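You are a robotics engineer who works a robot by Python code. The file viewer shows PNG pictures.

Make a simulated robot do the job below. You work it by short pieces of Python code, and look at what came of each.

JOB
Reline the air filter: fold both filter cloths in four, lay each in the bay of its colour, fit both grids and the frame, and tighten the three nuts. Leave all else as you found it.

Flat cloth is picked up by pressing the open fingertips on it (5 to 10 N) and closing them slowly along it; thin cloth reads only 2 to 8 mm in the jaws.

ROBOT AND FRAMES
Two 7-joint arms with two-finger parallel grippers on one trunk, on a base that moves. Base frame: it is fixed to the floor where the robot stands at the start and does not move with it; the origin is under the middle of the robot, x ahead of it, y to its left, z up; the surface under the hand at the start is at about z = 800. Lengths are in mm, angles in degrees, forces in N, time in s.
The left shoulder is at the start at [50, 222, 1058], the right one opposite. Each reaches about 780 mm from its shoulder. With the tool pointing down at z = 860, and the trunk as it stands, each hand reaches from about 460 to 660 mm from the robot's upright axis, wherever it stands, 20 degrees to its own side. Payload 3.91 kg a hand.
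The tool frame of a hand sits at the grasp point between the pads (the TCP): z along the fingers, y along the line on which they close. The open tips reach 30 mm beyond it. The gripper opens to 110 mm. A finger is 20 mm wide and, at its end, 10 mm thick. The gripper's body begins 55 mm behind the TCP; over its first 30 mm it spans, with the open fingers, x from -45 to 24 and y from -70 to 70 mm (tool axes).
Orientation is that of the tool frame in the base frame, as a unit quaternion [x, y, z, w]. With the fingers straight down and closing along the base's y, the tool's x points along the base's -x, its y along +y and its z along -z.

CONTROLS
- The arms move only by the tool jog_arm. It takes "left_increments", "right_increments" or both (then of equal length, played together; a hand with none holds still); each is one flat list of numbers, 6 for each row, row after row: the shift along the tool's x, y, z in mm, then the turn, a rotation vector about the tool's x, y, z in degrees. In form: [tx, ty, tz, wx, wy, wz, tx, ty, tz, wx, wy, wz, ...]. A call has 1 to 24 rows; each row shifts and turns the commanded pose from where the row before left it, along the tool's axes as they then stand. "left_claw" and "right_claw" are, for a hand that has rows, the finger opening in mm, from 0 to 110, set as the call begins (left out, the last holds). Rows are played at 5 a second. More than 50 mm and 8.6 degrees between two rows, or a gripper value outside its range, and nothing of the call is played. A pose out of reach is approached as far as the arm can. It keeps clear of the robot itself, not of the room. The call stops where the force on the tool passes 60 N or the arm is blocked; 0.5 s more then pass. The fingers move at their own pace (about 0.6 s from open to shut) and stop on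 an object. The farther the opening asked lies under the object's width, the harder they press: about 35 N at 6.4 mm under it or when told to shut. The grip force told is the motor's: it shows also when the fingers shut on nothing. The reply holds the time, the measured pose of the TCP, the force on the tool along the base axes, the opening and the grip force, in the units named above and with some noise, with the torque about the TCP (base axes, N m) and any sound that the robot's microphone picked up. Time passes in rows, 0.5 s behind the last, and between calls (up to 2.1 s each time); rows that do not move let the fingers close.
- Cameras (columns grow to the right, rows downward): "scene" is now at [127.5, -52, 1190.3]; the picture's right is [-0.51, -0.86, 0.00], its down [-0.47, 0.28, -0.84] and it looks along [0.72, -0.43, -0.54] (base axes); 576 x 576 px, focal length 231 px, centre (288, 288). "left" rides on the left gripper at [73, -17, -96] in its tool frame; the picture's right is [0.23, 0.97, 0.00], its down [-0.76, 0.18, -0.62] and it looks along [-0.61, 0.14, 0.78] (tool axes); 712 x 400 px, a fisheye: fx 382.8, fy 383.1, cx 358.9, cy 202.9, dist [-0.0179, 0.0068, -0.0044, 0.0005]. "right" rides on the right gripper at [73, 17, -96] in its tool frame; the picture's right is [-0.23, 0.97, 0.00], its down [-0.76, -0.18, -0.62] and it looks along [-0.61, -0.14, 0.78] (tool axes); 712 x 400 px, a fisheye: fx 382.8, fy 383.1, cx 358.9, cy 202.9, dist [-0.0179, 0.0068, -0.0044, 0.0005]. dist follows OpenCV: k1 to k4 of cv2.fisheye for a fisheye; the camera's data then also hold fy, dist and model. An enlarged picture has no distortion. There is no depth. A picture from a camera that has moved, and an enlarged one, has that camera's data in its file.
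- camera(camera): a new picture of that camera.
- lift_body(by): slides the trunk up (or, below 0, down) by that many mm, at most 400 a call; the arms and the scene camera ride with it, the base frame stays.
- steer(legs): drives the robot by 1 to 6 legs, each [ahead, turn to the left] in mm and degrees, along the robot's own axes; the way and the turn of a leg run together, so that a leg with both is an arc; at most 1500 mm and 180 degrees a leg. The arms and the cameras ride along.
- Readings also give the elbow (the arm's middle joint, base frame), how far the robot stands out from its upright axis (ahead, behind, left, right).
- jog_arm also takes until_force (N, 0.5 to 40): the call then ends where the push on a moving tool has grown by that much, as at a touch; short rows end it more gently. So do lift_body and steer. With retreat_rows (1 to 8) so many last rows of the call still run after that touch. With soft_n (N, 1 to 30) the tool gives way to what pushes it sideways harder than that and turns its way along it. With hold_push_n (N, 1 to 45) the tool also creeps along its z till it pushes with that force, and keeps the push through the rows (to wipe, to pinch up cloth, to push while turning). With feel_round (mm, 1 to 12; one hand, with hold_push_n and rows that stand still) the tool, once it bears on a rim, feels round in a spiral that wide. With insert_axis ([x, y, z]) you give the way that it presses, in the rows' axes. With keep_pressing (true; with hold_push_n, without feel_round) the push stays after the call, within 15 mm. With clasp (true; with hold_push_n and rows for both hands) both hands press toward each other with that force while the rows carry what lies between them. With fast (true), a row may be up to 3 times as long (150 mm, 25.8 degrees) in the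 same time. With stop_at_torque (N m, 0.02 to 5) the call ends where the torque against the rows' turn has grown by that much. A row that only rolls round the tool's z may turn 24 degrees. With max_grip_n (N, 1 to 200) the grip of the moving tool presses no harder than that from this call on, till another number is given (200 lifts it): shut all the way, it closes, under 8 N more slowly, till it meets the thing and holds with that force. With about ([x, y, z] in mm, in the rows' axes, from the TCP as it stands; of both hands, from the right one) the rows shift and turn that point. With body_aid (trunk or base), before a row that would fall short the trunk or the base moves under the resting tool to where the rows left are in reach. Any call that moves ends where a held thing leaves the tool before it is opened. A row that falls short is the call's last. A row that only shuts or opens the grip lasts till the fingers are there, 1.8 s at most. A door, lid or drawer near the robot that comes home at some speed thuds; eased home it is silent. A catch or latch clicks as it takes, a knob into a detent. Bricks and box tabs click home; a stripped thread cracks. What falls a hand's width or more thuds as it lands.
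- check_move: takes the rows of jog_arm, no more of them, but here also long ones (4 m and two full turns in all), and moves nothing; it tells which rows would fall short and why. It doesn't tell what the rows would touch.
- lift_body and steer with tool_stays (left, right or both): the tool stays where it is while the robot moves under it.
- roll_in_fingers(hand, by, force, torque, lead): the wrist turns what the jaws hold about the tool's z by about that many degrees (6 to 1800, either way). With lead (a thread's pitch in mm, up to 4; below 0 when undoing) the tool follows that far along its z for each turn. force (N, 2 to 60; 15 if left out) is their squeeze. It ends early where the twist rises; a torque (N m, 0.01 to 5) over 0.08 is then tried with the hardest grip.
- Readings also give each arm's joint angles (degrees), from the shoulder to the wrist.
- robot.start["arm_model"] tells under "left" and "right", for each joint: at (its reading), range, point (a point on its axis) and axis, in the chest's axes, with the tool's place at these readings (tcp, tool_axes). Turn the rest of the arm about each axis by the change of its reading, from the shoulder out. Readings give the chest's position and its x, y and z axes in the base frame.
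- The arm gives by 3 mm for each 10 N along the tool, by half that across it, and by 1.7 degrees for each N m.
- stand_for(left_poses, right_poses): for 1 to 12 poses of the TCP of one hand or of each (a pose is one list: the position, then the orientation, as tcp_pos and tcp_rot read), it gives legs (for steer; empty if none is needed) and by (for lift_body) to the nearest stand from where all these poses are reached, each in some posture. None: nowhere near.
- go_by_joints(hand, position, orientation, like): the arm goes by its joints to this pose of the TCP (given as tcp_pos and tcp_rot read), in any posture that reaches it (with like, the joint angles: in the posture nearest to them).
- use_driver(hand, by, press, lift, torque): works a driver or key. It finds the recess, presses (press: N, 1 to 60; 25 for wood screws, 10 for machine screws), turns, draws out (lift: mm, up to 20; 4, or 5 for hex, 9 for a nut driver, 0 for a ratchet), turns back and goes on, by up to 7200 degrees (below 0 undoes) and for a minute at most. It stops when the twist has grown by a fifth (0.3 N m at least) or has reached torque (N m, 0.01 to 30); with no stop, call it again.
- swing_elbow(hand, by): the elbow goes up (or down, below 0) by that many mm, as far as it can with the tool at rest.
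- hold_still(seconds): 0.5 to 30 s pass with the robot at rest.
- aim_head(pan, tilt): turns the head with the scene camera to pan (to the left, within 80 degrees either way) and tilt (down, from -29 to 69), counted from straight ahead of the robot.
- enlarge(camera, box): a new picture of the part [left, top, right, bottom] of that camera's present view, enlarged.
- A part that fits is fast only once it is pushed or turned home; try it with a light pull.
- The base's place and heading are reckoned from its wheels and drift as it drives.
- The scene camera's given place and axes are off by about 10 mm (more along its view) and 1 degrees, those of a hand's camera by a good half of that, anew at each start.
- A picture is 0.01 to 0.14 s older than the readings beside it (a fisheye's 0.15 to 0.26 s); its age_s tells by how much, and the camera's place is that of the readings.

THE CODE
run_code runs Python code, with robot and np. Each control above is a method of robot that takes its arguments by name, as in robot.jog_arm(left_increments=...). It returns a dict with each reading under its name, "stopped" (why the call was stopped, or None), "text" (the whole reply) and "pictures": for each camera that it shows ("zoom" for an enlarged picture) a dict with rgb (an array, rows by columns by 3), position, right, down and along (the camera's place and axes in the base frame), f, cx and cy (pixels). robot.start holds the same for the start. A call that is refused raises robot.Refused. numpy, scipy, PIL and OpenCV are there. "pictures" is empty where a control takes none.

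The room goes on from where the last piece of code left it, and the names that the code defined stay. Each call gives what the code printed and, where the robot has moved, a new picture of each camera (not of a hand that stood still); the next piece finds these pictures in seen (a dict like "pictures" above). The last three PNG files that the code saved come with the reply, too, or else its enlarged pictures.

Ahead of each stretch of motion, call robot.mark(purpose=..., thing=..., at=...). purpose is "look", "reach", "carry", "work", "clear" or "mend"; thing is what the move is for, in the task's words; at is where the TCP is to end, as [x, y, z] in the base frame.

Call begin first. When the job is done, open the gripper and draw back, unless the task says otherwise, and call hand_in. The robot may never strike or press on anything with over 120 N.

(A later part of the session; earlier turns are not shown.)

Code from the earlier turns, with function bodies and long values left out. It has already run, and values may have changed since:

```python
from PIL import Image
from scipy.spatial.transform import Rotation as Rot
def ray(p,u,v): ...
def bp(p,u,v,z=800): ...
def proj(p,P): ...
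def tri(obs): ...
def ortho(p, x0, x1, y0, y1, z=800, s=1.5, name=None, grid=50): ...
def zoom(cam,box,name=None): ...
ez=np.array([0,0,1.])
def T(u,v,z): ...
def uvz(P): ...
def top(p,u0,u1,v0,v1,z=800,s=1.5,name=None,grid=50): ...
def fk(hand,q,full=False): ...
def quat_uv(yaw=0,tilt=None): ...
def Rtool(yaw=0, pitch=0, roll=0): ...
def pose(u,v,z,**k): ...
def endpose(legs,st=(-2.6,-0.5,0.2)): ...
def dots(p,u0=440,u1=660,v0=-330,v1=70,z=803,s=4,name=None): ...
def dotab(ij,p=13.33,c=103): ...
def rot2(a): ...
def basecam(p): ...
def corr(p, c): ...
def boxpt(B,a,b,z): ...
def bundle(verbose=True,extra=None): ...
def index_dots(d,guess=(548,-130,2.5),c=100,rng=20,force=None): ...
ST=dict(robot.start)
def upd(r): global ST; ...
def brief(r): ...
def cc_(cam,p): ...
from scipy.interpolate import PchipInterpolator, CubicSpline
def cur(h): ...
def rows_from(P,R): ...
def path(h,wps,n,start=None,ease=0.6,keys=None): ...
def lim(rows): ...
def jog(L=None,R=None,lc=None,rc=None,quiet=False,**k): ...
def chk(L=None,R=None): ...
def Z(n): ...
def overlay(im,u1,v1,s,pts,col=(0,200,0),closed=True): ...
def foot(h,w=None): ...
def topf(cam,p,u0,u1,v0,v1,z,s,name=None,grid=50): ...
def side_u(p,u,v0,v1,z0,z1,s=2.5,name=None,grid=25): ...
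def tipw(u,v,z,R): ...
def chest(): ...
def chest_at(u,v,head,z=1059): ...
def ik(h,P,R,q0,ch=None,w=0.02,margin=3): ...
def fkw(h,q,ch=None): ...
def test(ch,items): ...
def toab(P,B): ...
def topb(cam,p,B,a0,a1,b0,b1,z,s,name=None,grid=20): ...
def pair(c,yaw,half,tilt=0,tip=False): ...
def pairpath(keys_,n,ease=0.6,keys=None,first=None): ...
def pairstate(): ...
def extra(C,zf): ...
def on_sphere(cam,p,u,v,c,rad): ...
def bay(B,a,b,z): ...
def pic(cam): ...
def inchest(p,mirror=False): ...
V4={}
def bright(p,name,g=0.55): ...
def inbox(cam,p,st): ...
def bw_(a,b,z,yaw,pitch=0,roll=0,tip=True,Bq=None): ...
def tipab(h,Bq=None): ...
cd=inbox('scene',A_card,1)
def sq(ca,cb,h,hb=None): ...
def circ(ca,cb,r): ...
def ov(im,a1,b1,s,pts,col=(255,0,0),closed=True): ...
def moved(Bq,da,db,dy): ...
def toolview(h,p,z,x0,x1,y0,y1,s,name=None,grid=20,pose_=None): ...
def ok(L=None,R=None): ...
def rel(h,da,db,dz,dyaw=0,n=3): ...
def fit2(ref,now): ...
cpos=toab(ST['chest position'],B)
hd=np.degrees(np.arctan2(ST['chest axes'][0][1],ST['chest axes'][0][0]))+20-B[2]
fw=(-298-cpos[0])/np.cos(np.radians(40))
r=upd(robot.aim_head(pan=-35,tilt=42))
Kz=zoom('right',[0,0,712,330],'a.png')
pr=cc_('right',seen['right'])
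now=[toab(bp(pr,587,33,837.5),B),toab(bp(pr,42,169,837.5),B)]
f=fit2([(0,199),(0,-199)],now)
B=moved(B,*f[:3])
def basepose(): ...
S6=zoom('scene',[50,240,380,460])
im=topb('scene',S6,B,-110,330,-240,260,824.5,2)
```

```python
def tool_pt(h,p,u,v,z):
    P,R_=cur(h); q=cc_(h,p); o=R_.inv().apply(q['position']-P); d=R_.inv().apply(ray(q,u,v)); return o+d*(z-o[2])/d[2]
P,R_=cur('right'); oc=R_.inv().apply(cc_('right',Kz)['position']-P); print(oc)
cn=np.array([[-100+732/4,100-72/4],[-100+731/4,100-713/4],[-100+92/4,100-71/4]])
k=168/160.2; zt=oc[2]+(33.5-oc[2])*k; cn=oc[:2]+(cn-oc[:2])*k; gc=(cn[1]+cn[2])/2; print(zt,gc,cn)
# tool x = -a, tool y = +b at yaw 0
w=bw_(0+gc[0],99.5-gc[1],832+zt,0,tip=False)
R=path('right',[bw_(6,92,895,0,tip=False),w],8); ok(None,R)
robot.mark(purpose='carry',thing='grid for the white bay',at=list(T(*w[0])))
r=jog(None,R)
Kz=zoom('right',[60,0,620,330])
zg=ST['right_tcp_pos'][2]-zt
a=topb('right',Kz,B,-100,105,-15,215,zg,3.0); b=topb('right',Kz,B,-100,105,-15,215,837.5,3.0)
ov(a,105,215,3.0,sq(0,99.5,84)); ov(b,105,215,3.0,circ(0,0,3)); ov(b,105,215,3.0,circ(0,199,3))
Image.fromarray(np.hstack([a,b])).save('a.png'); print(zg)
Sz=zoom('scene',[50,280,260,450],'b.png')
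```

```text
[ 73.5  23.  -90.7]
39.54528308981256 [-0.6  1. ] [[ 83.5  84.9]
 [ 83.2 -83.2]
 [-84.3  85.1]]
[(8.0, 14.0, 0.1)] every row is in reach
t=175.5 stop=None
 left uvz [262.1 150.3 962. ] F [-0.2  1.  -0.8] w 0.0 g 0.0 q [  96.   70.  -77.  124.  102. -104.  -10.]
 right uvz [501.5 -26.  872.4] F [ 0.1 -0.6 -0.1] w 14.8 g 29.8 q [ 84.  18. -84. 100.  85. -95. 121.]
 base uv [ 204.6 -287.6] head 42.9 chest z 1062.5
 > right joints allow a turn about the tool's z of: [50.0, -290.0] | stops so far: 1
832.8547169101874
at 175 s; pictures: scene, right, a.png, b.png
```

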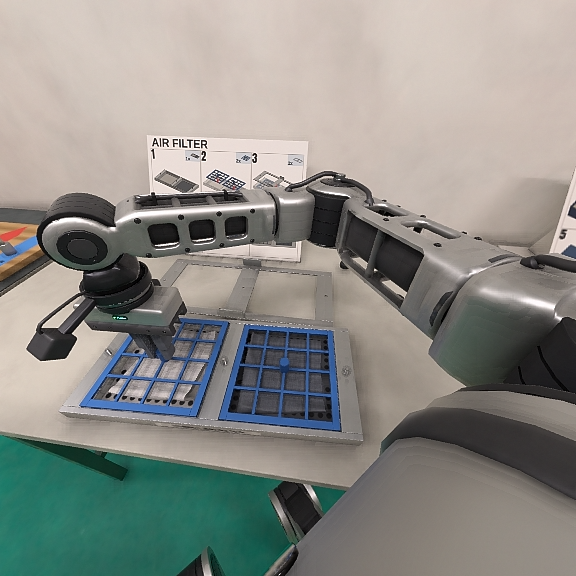

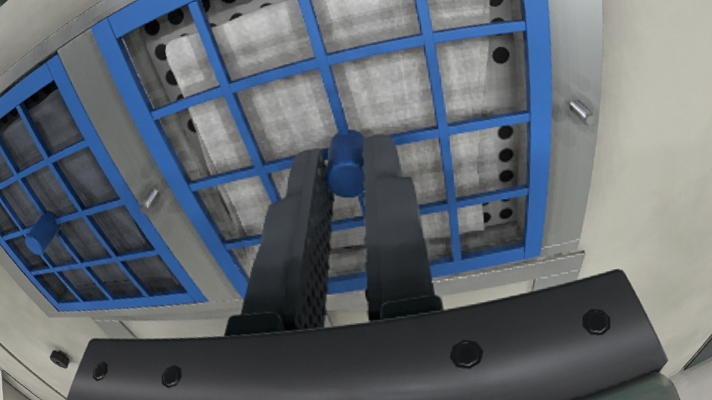

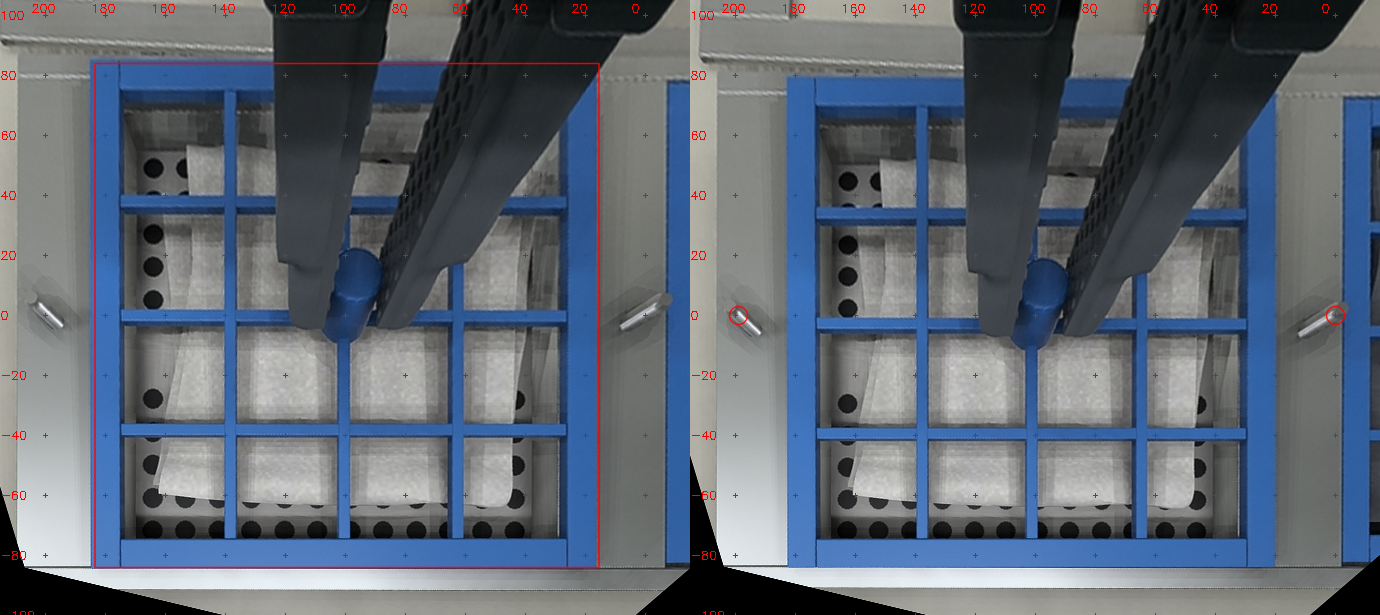

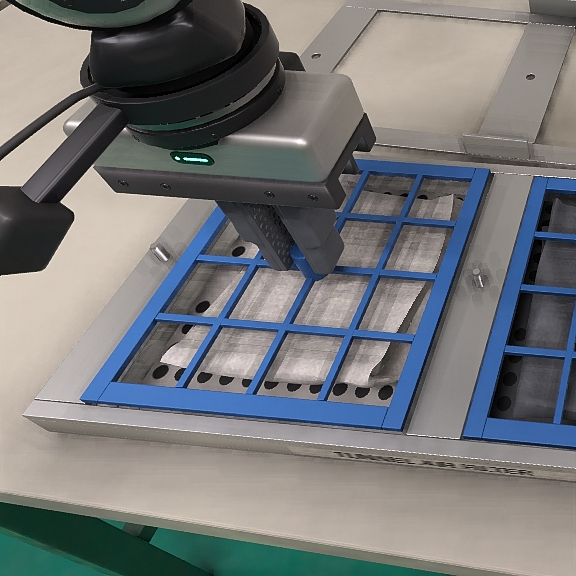

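```python
r=jog(None,rel('right',1.5,0,-1,0,1)+[0,0,2,0,0,0]*7,until_force=4); print(tipab('right'))
Kz=zoom('right',[60,0,620,330])
a=topb('right',Kz,B,-100,105,-15,215,825,4.0,'a.png')
Sz=zoom('scene',[50,280,260,450],'b.png')
```

```text
t=177.3 stop=stopped in row 7 (right hand): the force on the tool changed by as much as was asked; the commanded pose now lies on the row's line, as far along as the tool got
 left uvz [261.9 150.2 961.9] F [0.5 0.3 0.3] w 0.0 g 0.1 q [  96.   70.  -77.  124.  102. -104.  -10.]
 right uvz [503.  -25.5 866.1] F [ 0.7 -0.9 -0.5] w 14.8 g 30.1 q [ 84.  18. -84. 100.  85. -95. 121.]
 base uv [ 204.6 -287.6] head 42.9 chest z 1062.5
 > right joints allow a turn about the tool's z of: [50.0, -290.0] | stops so far: 1 | stopped in row 7 (right hand): the force on the tool changed by as much as was asked; the commanded pose now lies on the row's line, as far along as the tool got
[  0.6  98.3 836.1]
at 177 s; pictures: scene, right, a.png, b.png
```

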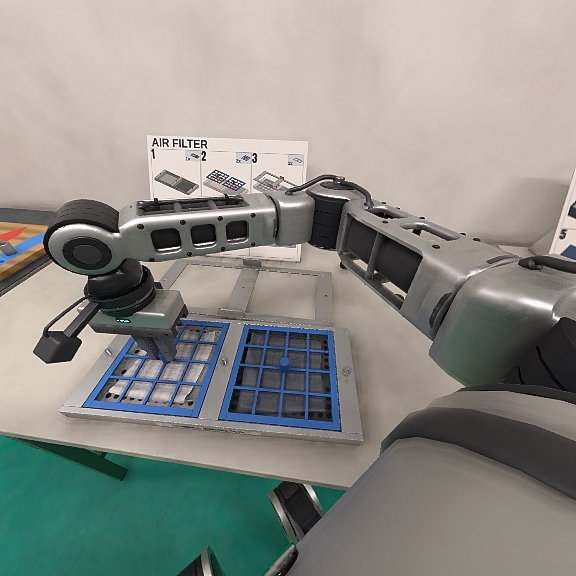

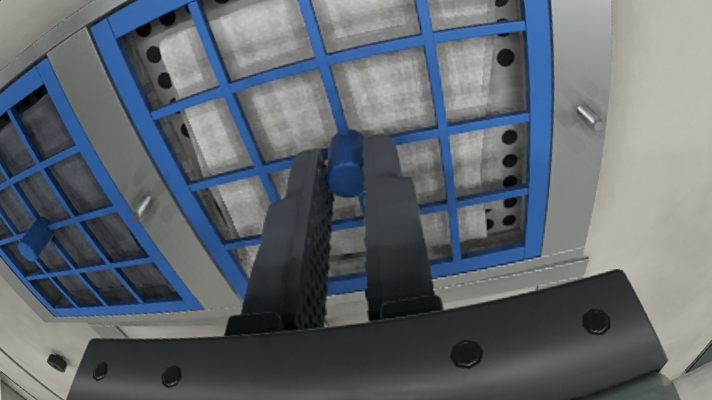

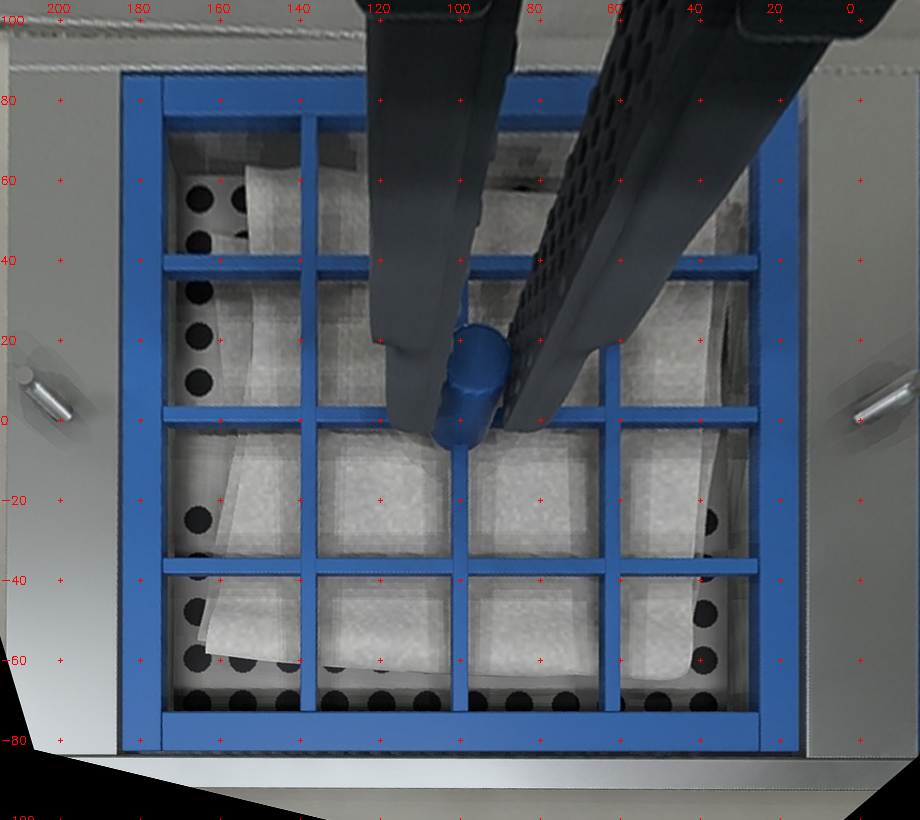

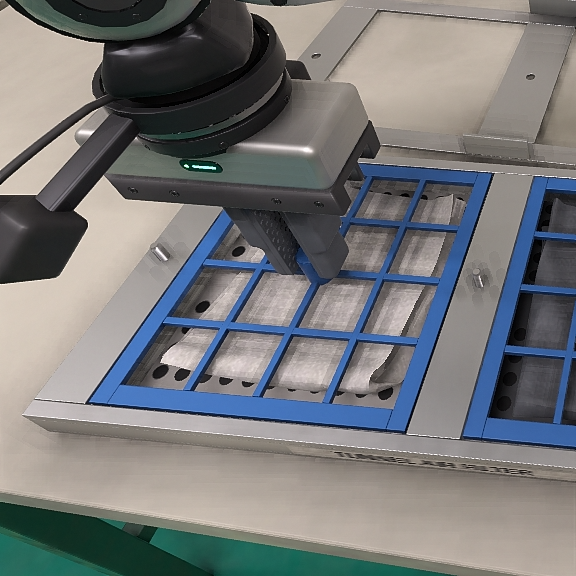

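```python
B=moved(B,1.2,0,0)
s6=inbox('scene',seen['scene'],B)
for n,o in dict(TL=[(cd,26,93),(s6,147,135)],BL=[(cd,14,471),(inbox('scene',V4['lg'],4),417,409)],BR=[(cd,541,486),(s6,300,261)],TR=[(s6,310,139),(inbox('scene',V4['full']['scene'],4),366,166)]).items(): print(n,tri(o))
fy=-2.55
R=Z(1)+path('right',[bw_(2,99,868,0),bw_(150,50,890,50),bw_(290,17,868,86),bw_(302,15.3,845,90+fy)],20,keys=[0,0.12,0.48,0.85,1],ease=0.4)
L=Z(1)+path('left',[bw_(-120,215,930,-45),bw_(85,55,890,-85),bw_(121,23.3,850,-90+fy)],20,keys=[0,0.35,0.8,1],ease=0.4)
chk(L,R)
```

```text
TL (array([ 492.7,  305.6, 1064.2]), [0.5403808609852729, 0.5403808609851989])
BL (array([336.4, 306.6, 805.4]), [0.01731186341580798, 0.017311863415948876])
BR (array([ 334.5, -115. ,  806.5]), [1.1514252142158086, 1.1514252142157966])
TR (array([ 373.6, -119.5, 1087. ]), [0.7742230187808038, 0.7742230187805936])
[(21, np.float64(41.6), np.float64(5.4)), (21, np.float64(33.4), np.float64(8.4))] every row is in reach
at 177 s; pictures: scene
```

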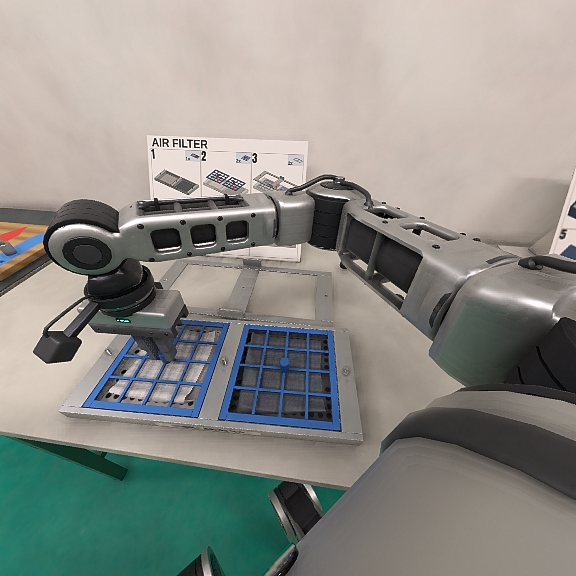

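```python
ok(L,R)
robot.mark(purpose='reach',thing='frame',at=list(T(*bw_(302,15.3,845,90+fy)[0])))
r=jog(L,R,20,24)
Fl=zoom('left',[0,0,712,330],'b.png'); Fr=zoom('right',[0,0,712,330],'c.png')
Fl2=zoom('left',[250,40,500,290]); Fr2=zoom('right',[220,40,470,290])
a=topb('left',Fl2,B,80,160,-30,70,821.5,6,grid=10); b=topb('right',Fr2,B,265,345,-35,65,821.5,6,grid=10)
Image.fromarray(np.hstack([a,b])).save('a.png')
print(tipab('left'),tipab('right'))
```

```text
[(21.0, 41.6, 5.4), (21.0, 33.4, 8.4)] every row is in reach
t=182.2 stop=None
 left uvz [629.3 -92.5 879.2] F [0.8 1.1 0.9] w 20.1 g 0.1 q [ 89. -17. -87.  53.  87. -92. -62.]
 right uvz [810.  -88.2 874.2] F [-0.6 -1.7  0.4] w 23.6 g 0.0 q [ 86.  33. -81.  57.  83. -94. -25.]
 base uv [ 204.6 -287.6] head 42.9 chest z 1061.7
 > left joints allow a turn about the tool's z of: [110.0, -230.0] | right joints allow a turn about the tool's z of: [200.0, -140.0] | stops so far: 1
[120.9  23.  849.2] [301.6  15.  844.2]
at 182 s; pictures: scene, right, left, b.png, c.png, a.png
```

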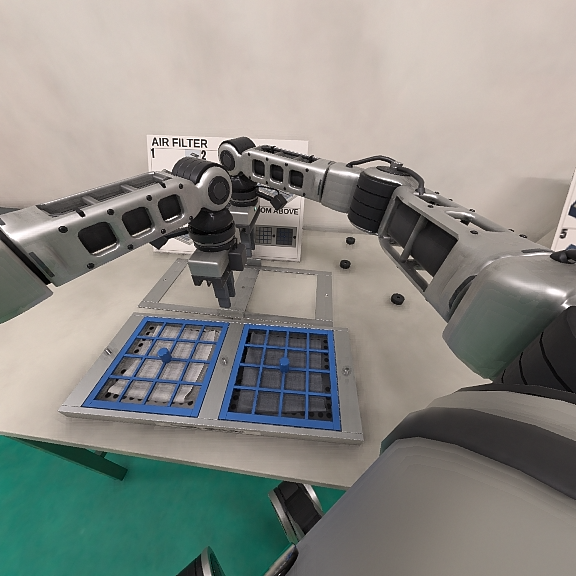

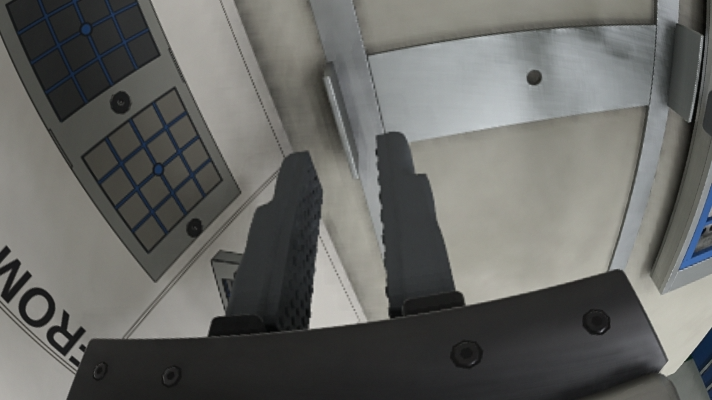

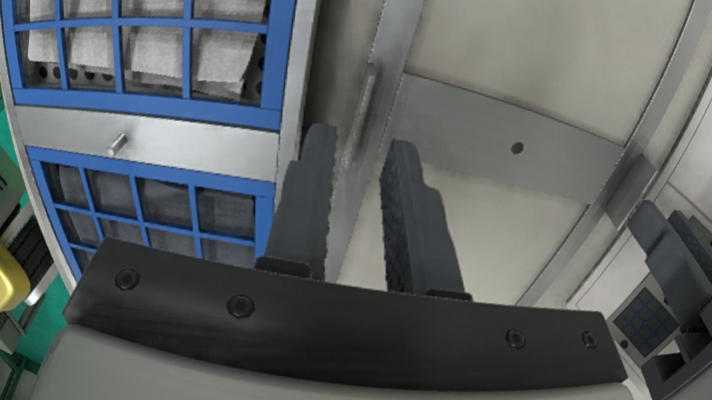

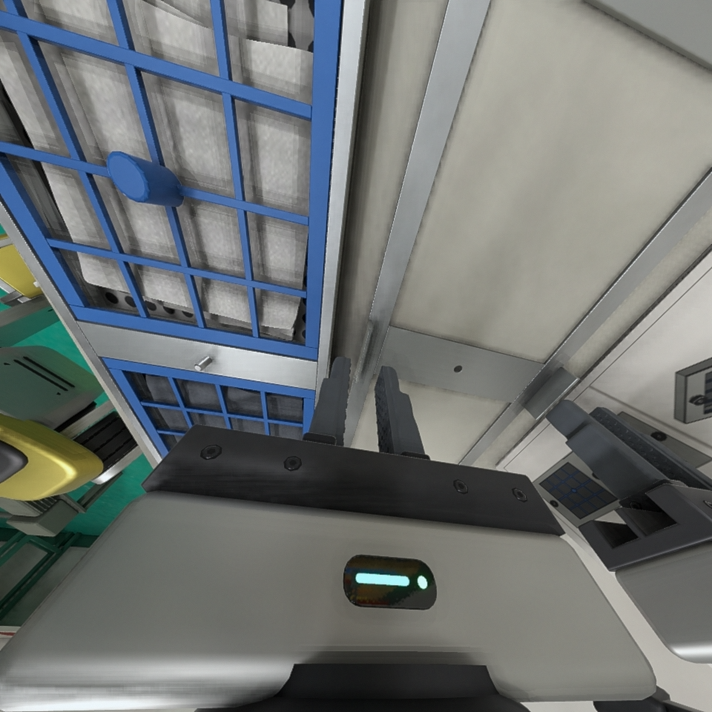

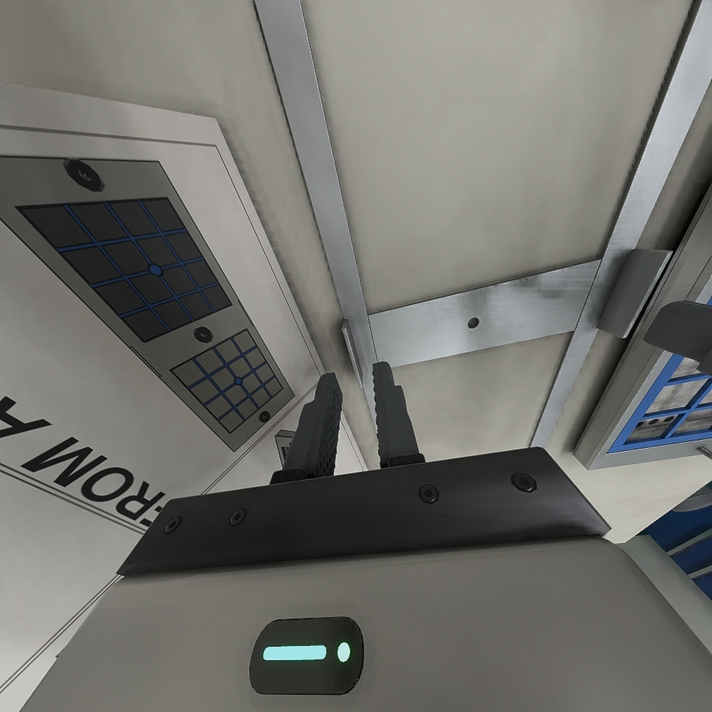

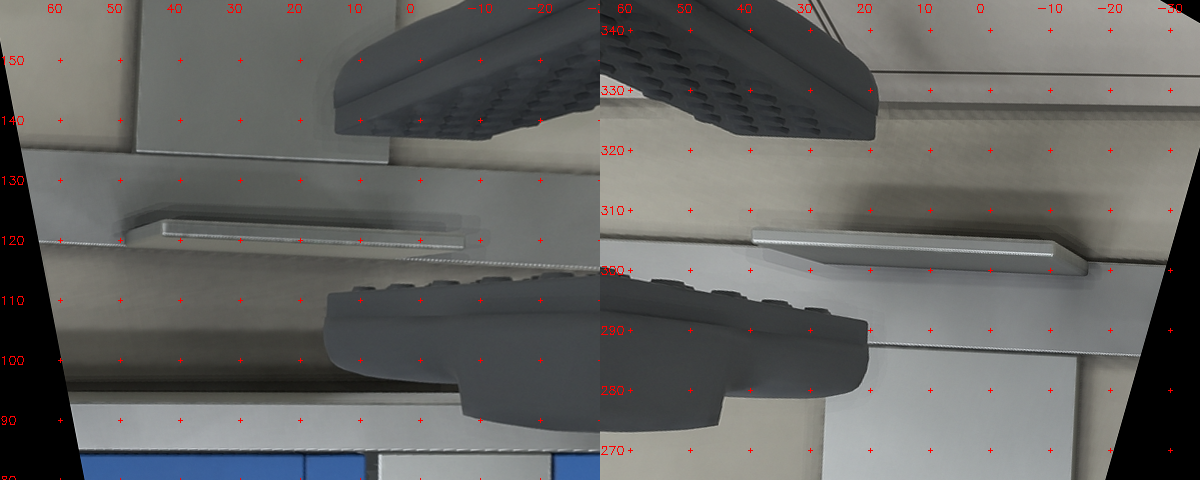

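```python
print(toab(bp(cc_('left',seen['left']),517,148,804),B),toab(bp(cc_('right',seen['right']),534,77,804),B), toab(bp(cc_('left',seen['left']),113,151,839),B))
L=path('left',[bw_(121,19.5,826,-90+fy),bw_(121,19,807.5,-90+fy)],7); R=path('right',[bw_(304.3,14.6,826,90+fy),bw_(304.5,14.5,807.5,90+fy)],7); ok(L,R)
robot.mark(purpose='reach',thing='frame',at=list(T(*bw_(304.5,14.5,807.5,90+fy)[0])))
r=jog(L,R,16,18,until_force=5); print(tipab('left'),tipab('right'))
```

```text
[211.9  15.2 804. ] [212.8  16.9 804. ] [  0.5  -4.1 839. ]
[(7.0, 8.0, 0.1), (7.0, 7.0, 0.1)] every row is in reach
t=184.4 stop=None
 left uvz [629.  -97.8 837.6] F [-0.2  0.2 -0.2] w 16.0 g 0.0 q [ 85. -18. -90.  52.  85. -88. -62.]
 right uvz [813.2 -87.9 839.3] F [-1.3 -0.2 -0.3] w 17.5 g 0.0 q [ 82.  32. -82.  55.  82. -90. -25.]
 base uv [ 204.6 -287.6] head 42.9 chest z 1064.5
 > left joints allow a turn about the tool's z of: [110.0, -230.0] | right joints allow a turn about the tool's z of: [200.0, -140.0] | stops so far: 1
[120.3  17.6 807.6] [304.8  15.1 809.3]
at 184 s; pictures: scene, right, left
```

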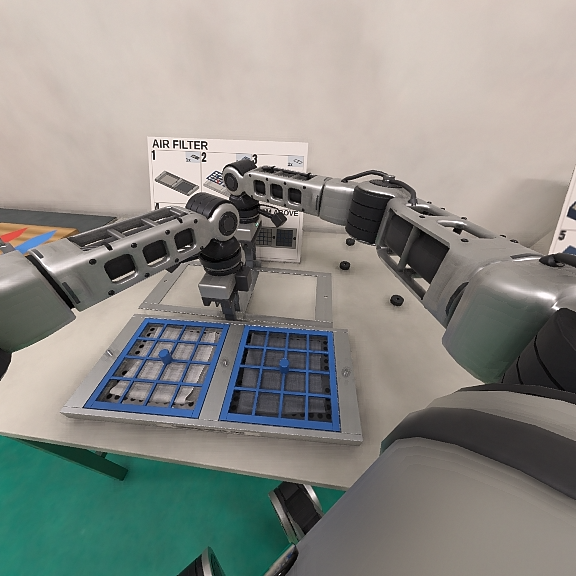

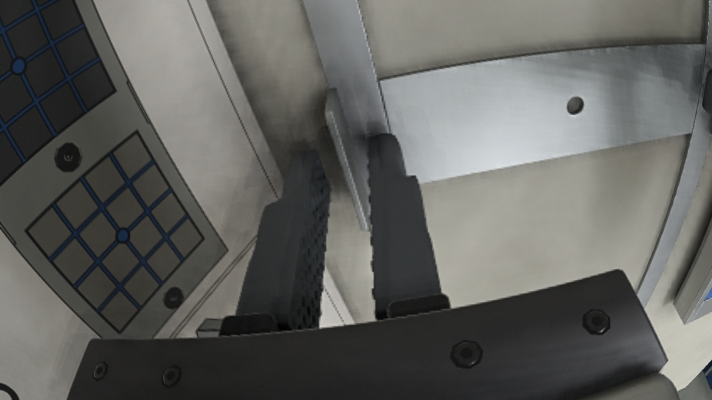

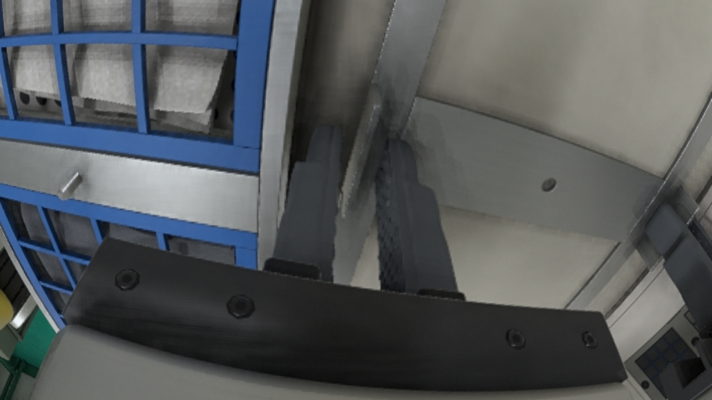

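```python
r=jog(Z(4),Z(4),0,0,max_grip_n=200)
assert r['left_gripper_width']>1 and r['right_gripper_width']>1
def rigid(keys_,n,c,ease=0.6,keys=None):
    """keys_: (da,db,dz,dyaw[,about a, about b]) of a body about the point c (box coordinates)"""
    K=np.zeros((len(keys_)+1,6))
    for i,k in enumerate(keys_): K[i+1,:len(k)]=k
    if keys is None:
        d=np.linalg.norm(np.diff(K[:,:3],axis=0),axis=1)+1e-3; keys=np.concatenate([[0],np.cumsum(d)])/d.sum()
    t=np.linspace(0,1,n+1); s=np.clip((1-ease)*t+ease*(0.5-0.5*np.cos(np.pi*t)),0,1); Q=PchipInterpolator(keys,K)(s)
    c0=boxpt(B,*c); o=boxpt(B,0,0,0); ea=boxpt(B,1,0,0)-o; eb=boxpt(B,0,1,0)-o; res=[]
    for h in ('left','right'):
        P,R_=cur(h); Ps=[];Rs=[]
        for q in Q:
            Rq=Rot.from_rotvec(np.radians(q[3]*ez+q[4]*ea+q[5]*eb)); Ps.append(c0+Rq.apply(P-c0)+boxpt(B,*q[:3])-o); Rs.append(Rq*R_)
        res.append(rows_from(Ps,Rs))
    return res
L,R=rigid([(-2,0,38,0),(-30,-3,57,0.4),(-195,-17,56,2.4),(-212,-18,44,2.55)],20,(212.3,16,804),keys=[0,0.2,0.36,0.85,1]); ok(L,R)
robot.mark(purpose='carry',thing='frame',at=list(T(*bw_(92,0,853,90)[0])))
r=jog(L,R); print(tipab('left'),tipab('right'))
Fl=zoom('left',[0,0,712,330],'b.png'); Fr=zoom('right',[0,0,712,330],'c.png')
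```

```text
t=185.6 stop=None
 left uvz [628.5 -97.2 838. ] F [2.5 1.1 0.2] w 2.5 g 34.9 q [ 85. -18. -90.  52.  86. -88. -62.]
 right uvz [813.5 -87.5 839.1] F [-2.6 -0.3  0.1] w 2.4 g 34.9 q [ 82.  32. -82.  55.  82. -90. -26.]
 base uv [ 204.6 -287.6] head 42.9 chest z 1064.5
 > left joints allow a turn about the tool's z of: [110.0, -230.0] | right joints allow a turn about the tool's z of: [200.0, -140.0] | stops so far: 1
[(20.0, 27.2, 0.3), (20.0, 27.1, 0.3)] every row is in reach
t=189.9 stop=None
 left uvz [ 419.  -133.   881.4] F [ 3.7  0.3 -1.6] w 2.5 g 34.4 q [ 87.   8. -86. 118.  90. -94. -19.]
 right uvz [ 601.9 -114.9  881.4] F [-3.8  0.1 -1.3] w 2.4 g 34.7 q [ 83.  41. -79. 110.  87. -98.  17.]
 base uv [ 204.6 -287.6] head 42.9 chest z 1060.9
 > left joints allow a turn about the tool's z of: [150.0, -190.0] | right joints allow a turn about the tool's z of: [150.0, -180.0] | stops so far: 1
[-91.5  -3.6 851.4] [ 92.    2.3 851.4]
at 190 s; pictures: scene, right, left, b.png, c.png
```

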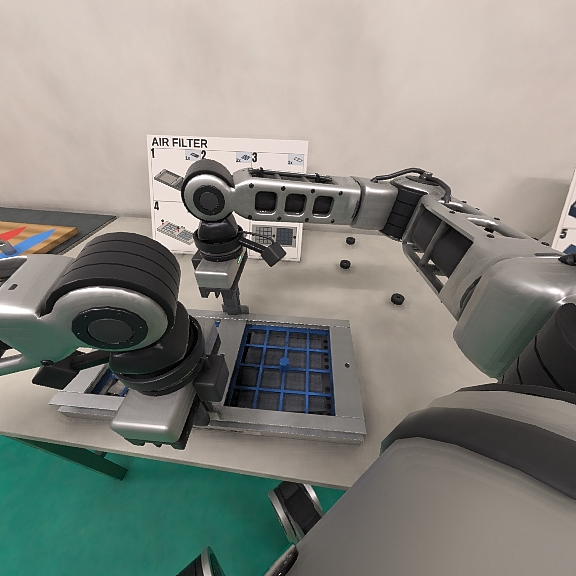

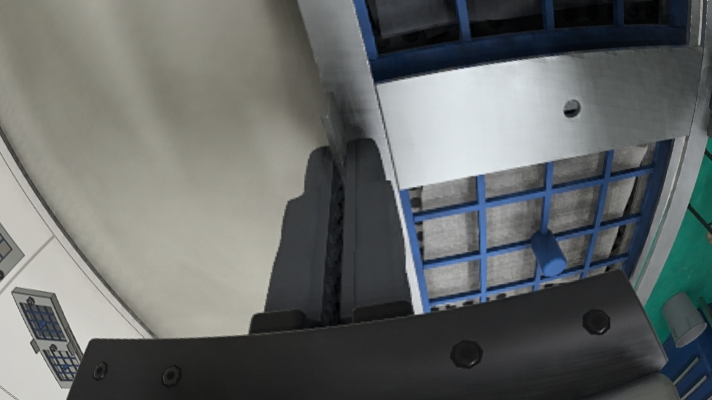

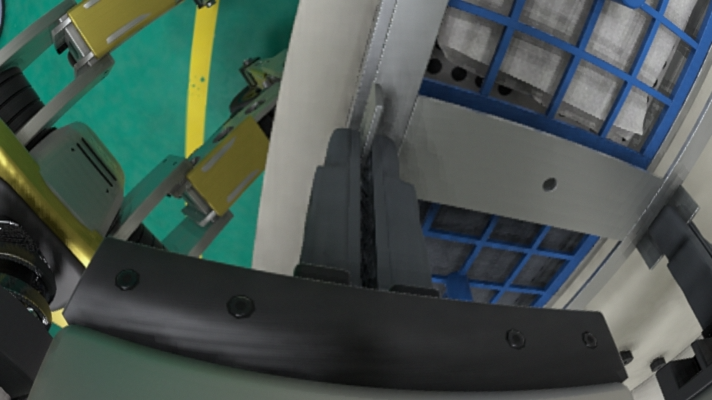

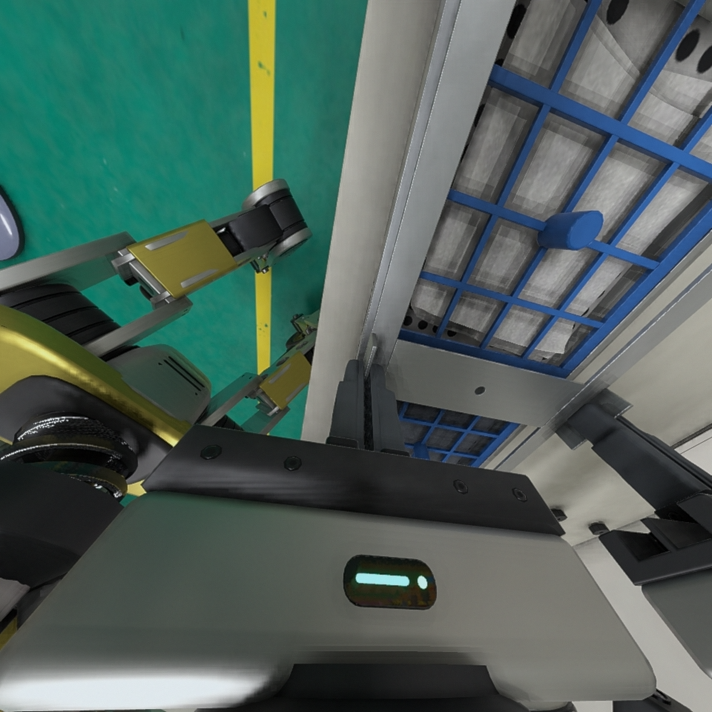

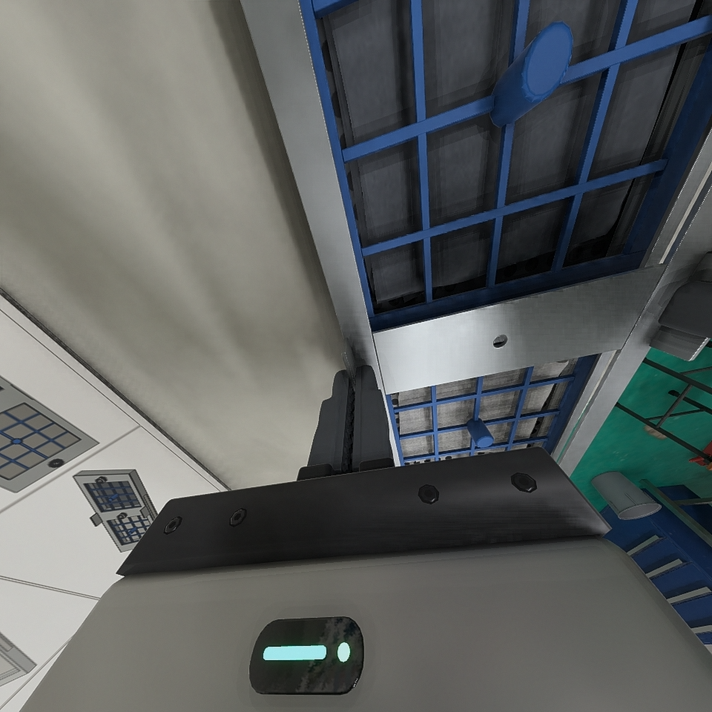

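```python
def frame_views():
    global Fl2,Fr2,Sf
    Fl2=zoom('left',[380,0,712,310]); Fr2=zoom('right',[360,0,712,320]); Sf=zoom('scene',[215,300,375,460])
frame_views()
zf_=847.5
ims=[]
for cam,p in (('left',Fl2),('right',Fr2)):
    a=topb(cam,p,B,-100,100,-110,110,zf_,3); ov(a,100,110,3,circ(0,0,3.5)); ov(a,100,110,3,sq(0,0,75,25))
    b=topb(cam,p,B,-100,100,-110,110,825.5,3); ov(b,100,110,3,sq(0,99.5,84)); ov(b,100,110,3,sq(0,-99.5,84)); ov(b,100,110,3,sq(0,99.5,38));ov(b,100,110,3,sq(0,-99.5,38))
    ims.append(np.hstack([a,b]))
Image.fromarray(ims[0]).save('a.png'); Image.fromarray(ims[1]).save('b.png')
a=topb('scene',Sf,B,-110,110,-230,-10,zf_,3); ov(a,110,-10,3,circ(0,-199,3.5)); ov(a,110,-10,3,sq(0,-100,75))
b=topb('scene',Sf,B,-110,110,-230,-10,825.5,3); ov(b,110,-10,3,sq(0,-99.5,38)); ov(b,110,-10,3,sq(0,0,94,214.5))
Image.fromarray(np.hstack([a,b])).save('c.png')
```

```text
at 190 s; pictures: a.png, b.png, c.png
```

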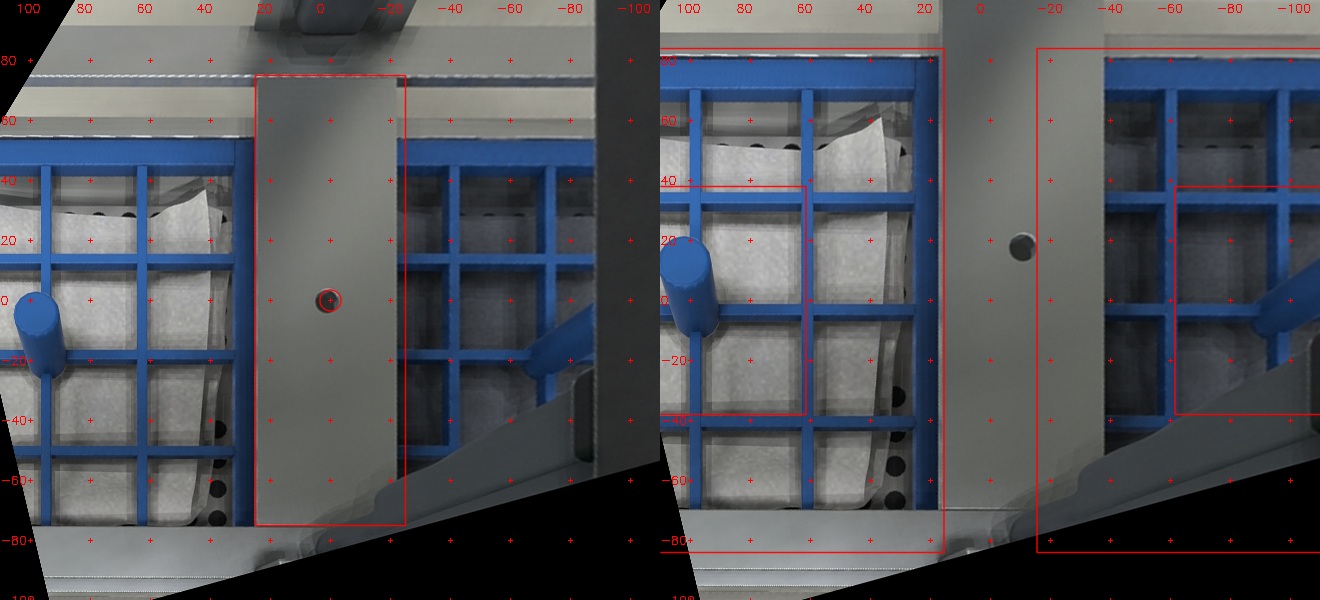

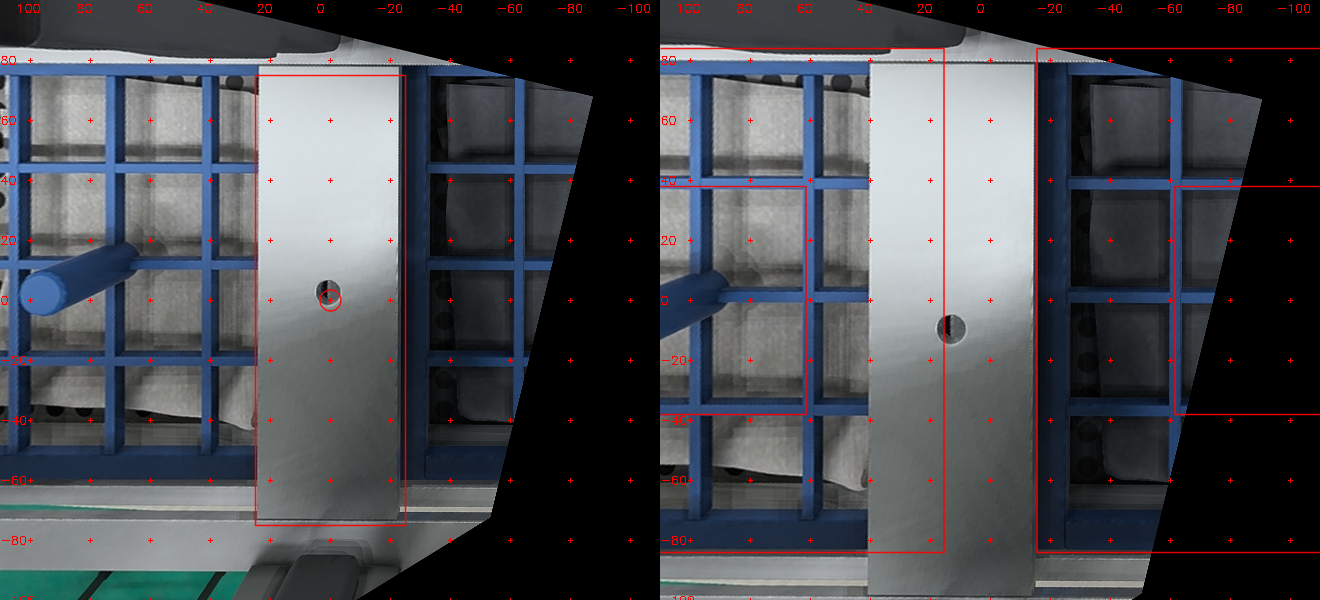

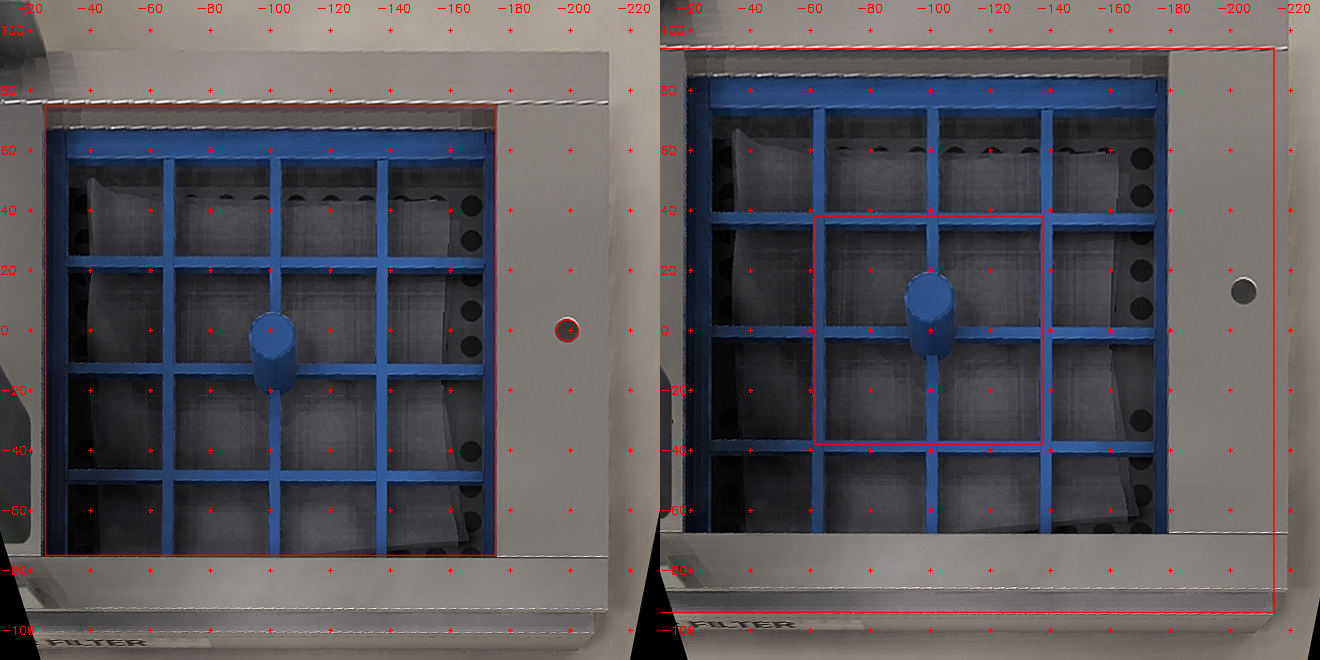

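```python
L,R=rigid([(-2.5,-1.6,-3.5,0)],3,(0,0,847))
r=jog(L,R,until_force=5); print(tipab('left'),tipab('right'))
def hole_views(z):
    ims=[]
    for cam,c in (('left',(0,0)),('right',(0,0)),('scene',(0,-199))):
        p0=cc_(cam,pic(cam)); u,v=proj(p0,boxpt(B,c[0],c[1],z)); hw=28 if cam!='scene' else 20
        p=zoom(cam,[u-hw,v-hw,u+hw,v+hw]); ims.append(np.array(Image.fromarray(p['rgb']).resize((450,450))))
    Image.fromarray(np.hstack(ims)).save('a.png')
hole_views(844)
```

```text
t=190.9 stop=None
 left uvz [ 417.7 -132.7  878.4] F [ 4.  -0.7 -2. ] w 2.5 g 35.0 q [ 87.   8. -86. 119.  89. -94. -19.]
 right uvz [ 601.3 -116.1  877.5] F [-3.1  1.1 -1.4] w 2.4 g 34.7 q [ 82.  41. -79. 110.  87. -98.  18.]
 base uv [ 204.6 -287.6] head 42.9 chest z 1060.9
 > left joints allow a turn about the tool's z of: [150.0, -190.0] | right joints allow a turn about the tool's z of: [150.0, -190.0] | stops so far: 1
[-92.9  -3.2 848.4] [ 91.3   1.2 847.5]
at 191 s; pictures: scene, right, left, a.png
```

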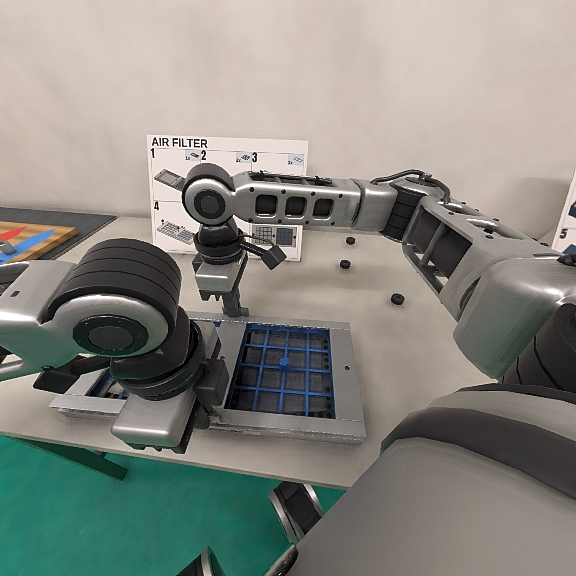

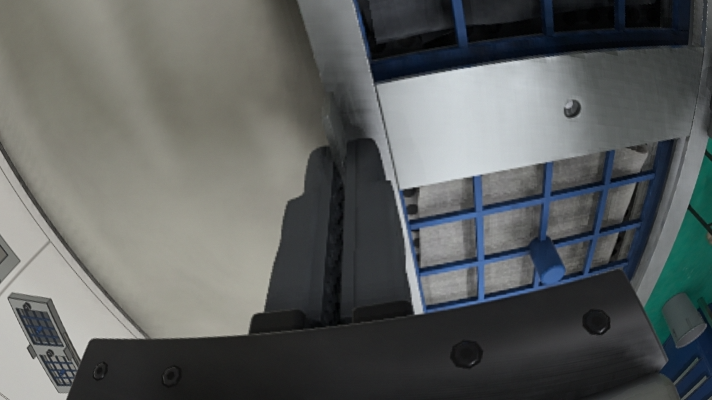

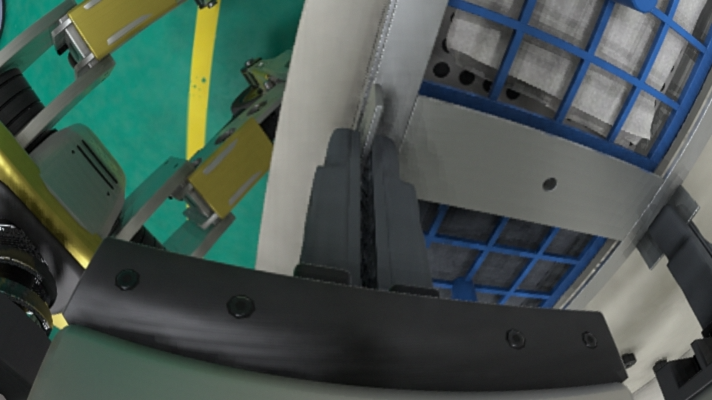

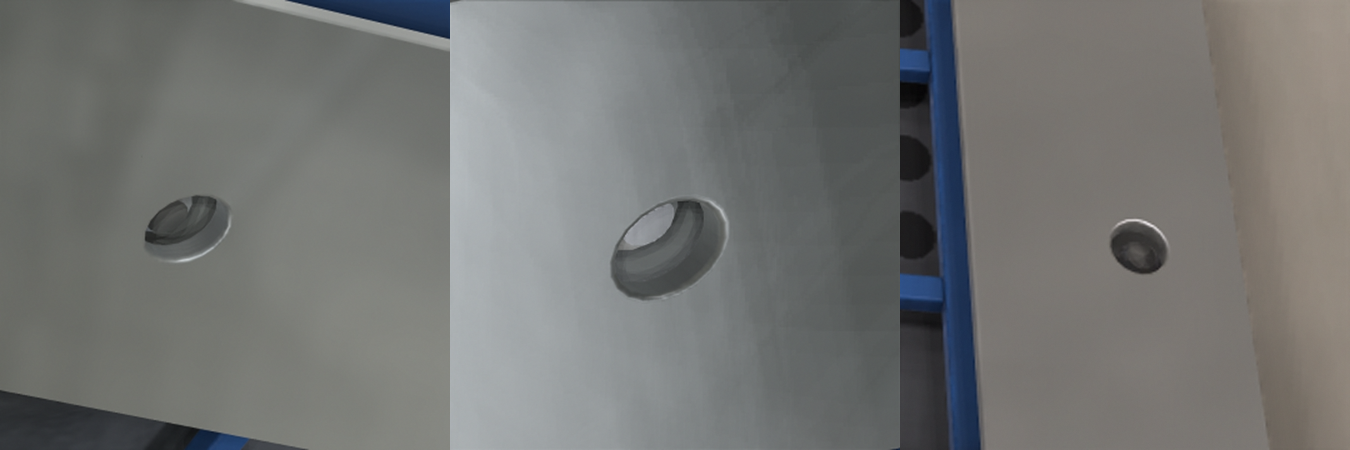

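```python
robot.mark(purpose='carry',thing='frame',at=list(T(*bw_(91,1,832,90)[0])))
L,R=rigid([(0,0,-20,0)],10,(0,0,844),ease=0)
r=jog(L,R,until_force=4); print(tipab('left'),tipab('right'))
hole_views(835)
```

```text
t=193.1 stop=stopped in row 8 (right hand): the force on the tool changed by as much as was asked; the commanded pose now lies on the row's line, as far along as the tool got
 left uvz [ 417.8 -134.6  865.4] F [ 0.9  1.1 -2.2] w 2.5 g 34.7 q [ 86.   8. -88. 118.  87. -93. -19.]
 right uvz [ 600.9 -117.   864.4] F [-1.1 -0.9 -0.6] w 2.4 g 34.9 q [ 80.  42. -80. 110.  85. -96.  17.]
 base uv [ 204.6 -287.6] head 42.9 chest z 1060.9
 > left joints allow a turn about the tool's z of: [150.0, -190.0] | right joints allow a turn about the tool's z of: [150.0, -190.0] | stops so far: 1 | stopped in row 8 (right hand): the force on the tool changed by as much as was asked; the commanded pose now lies on the row's line, as far along as the tool got
[-92.9  -5.  835.4] [ 90.7   0.3 834.4]
at 193 s; pictures: scene, right, left, a.png
```

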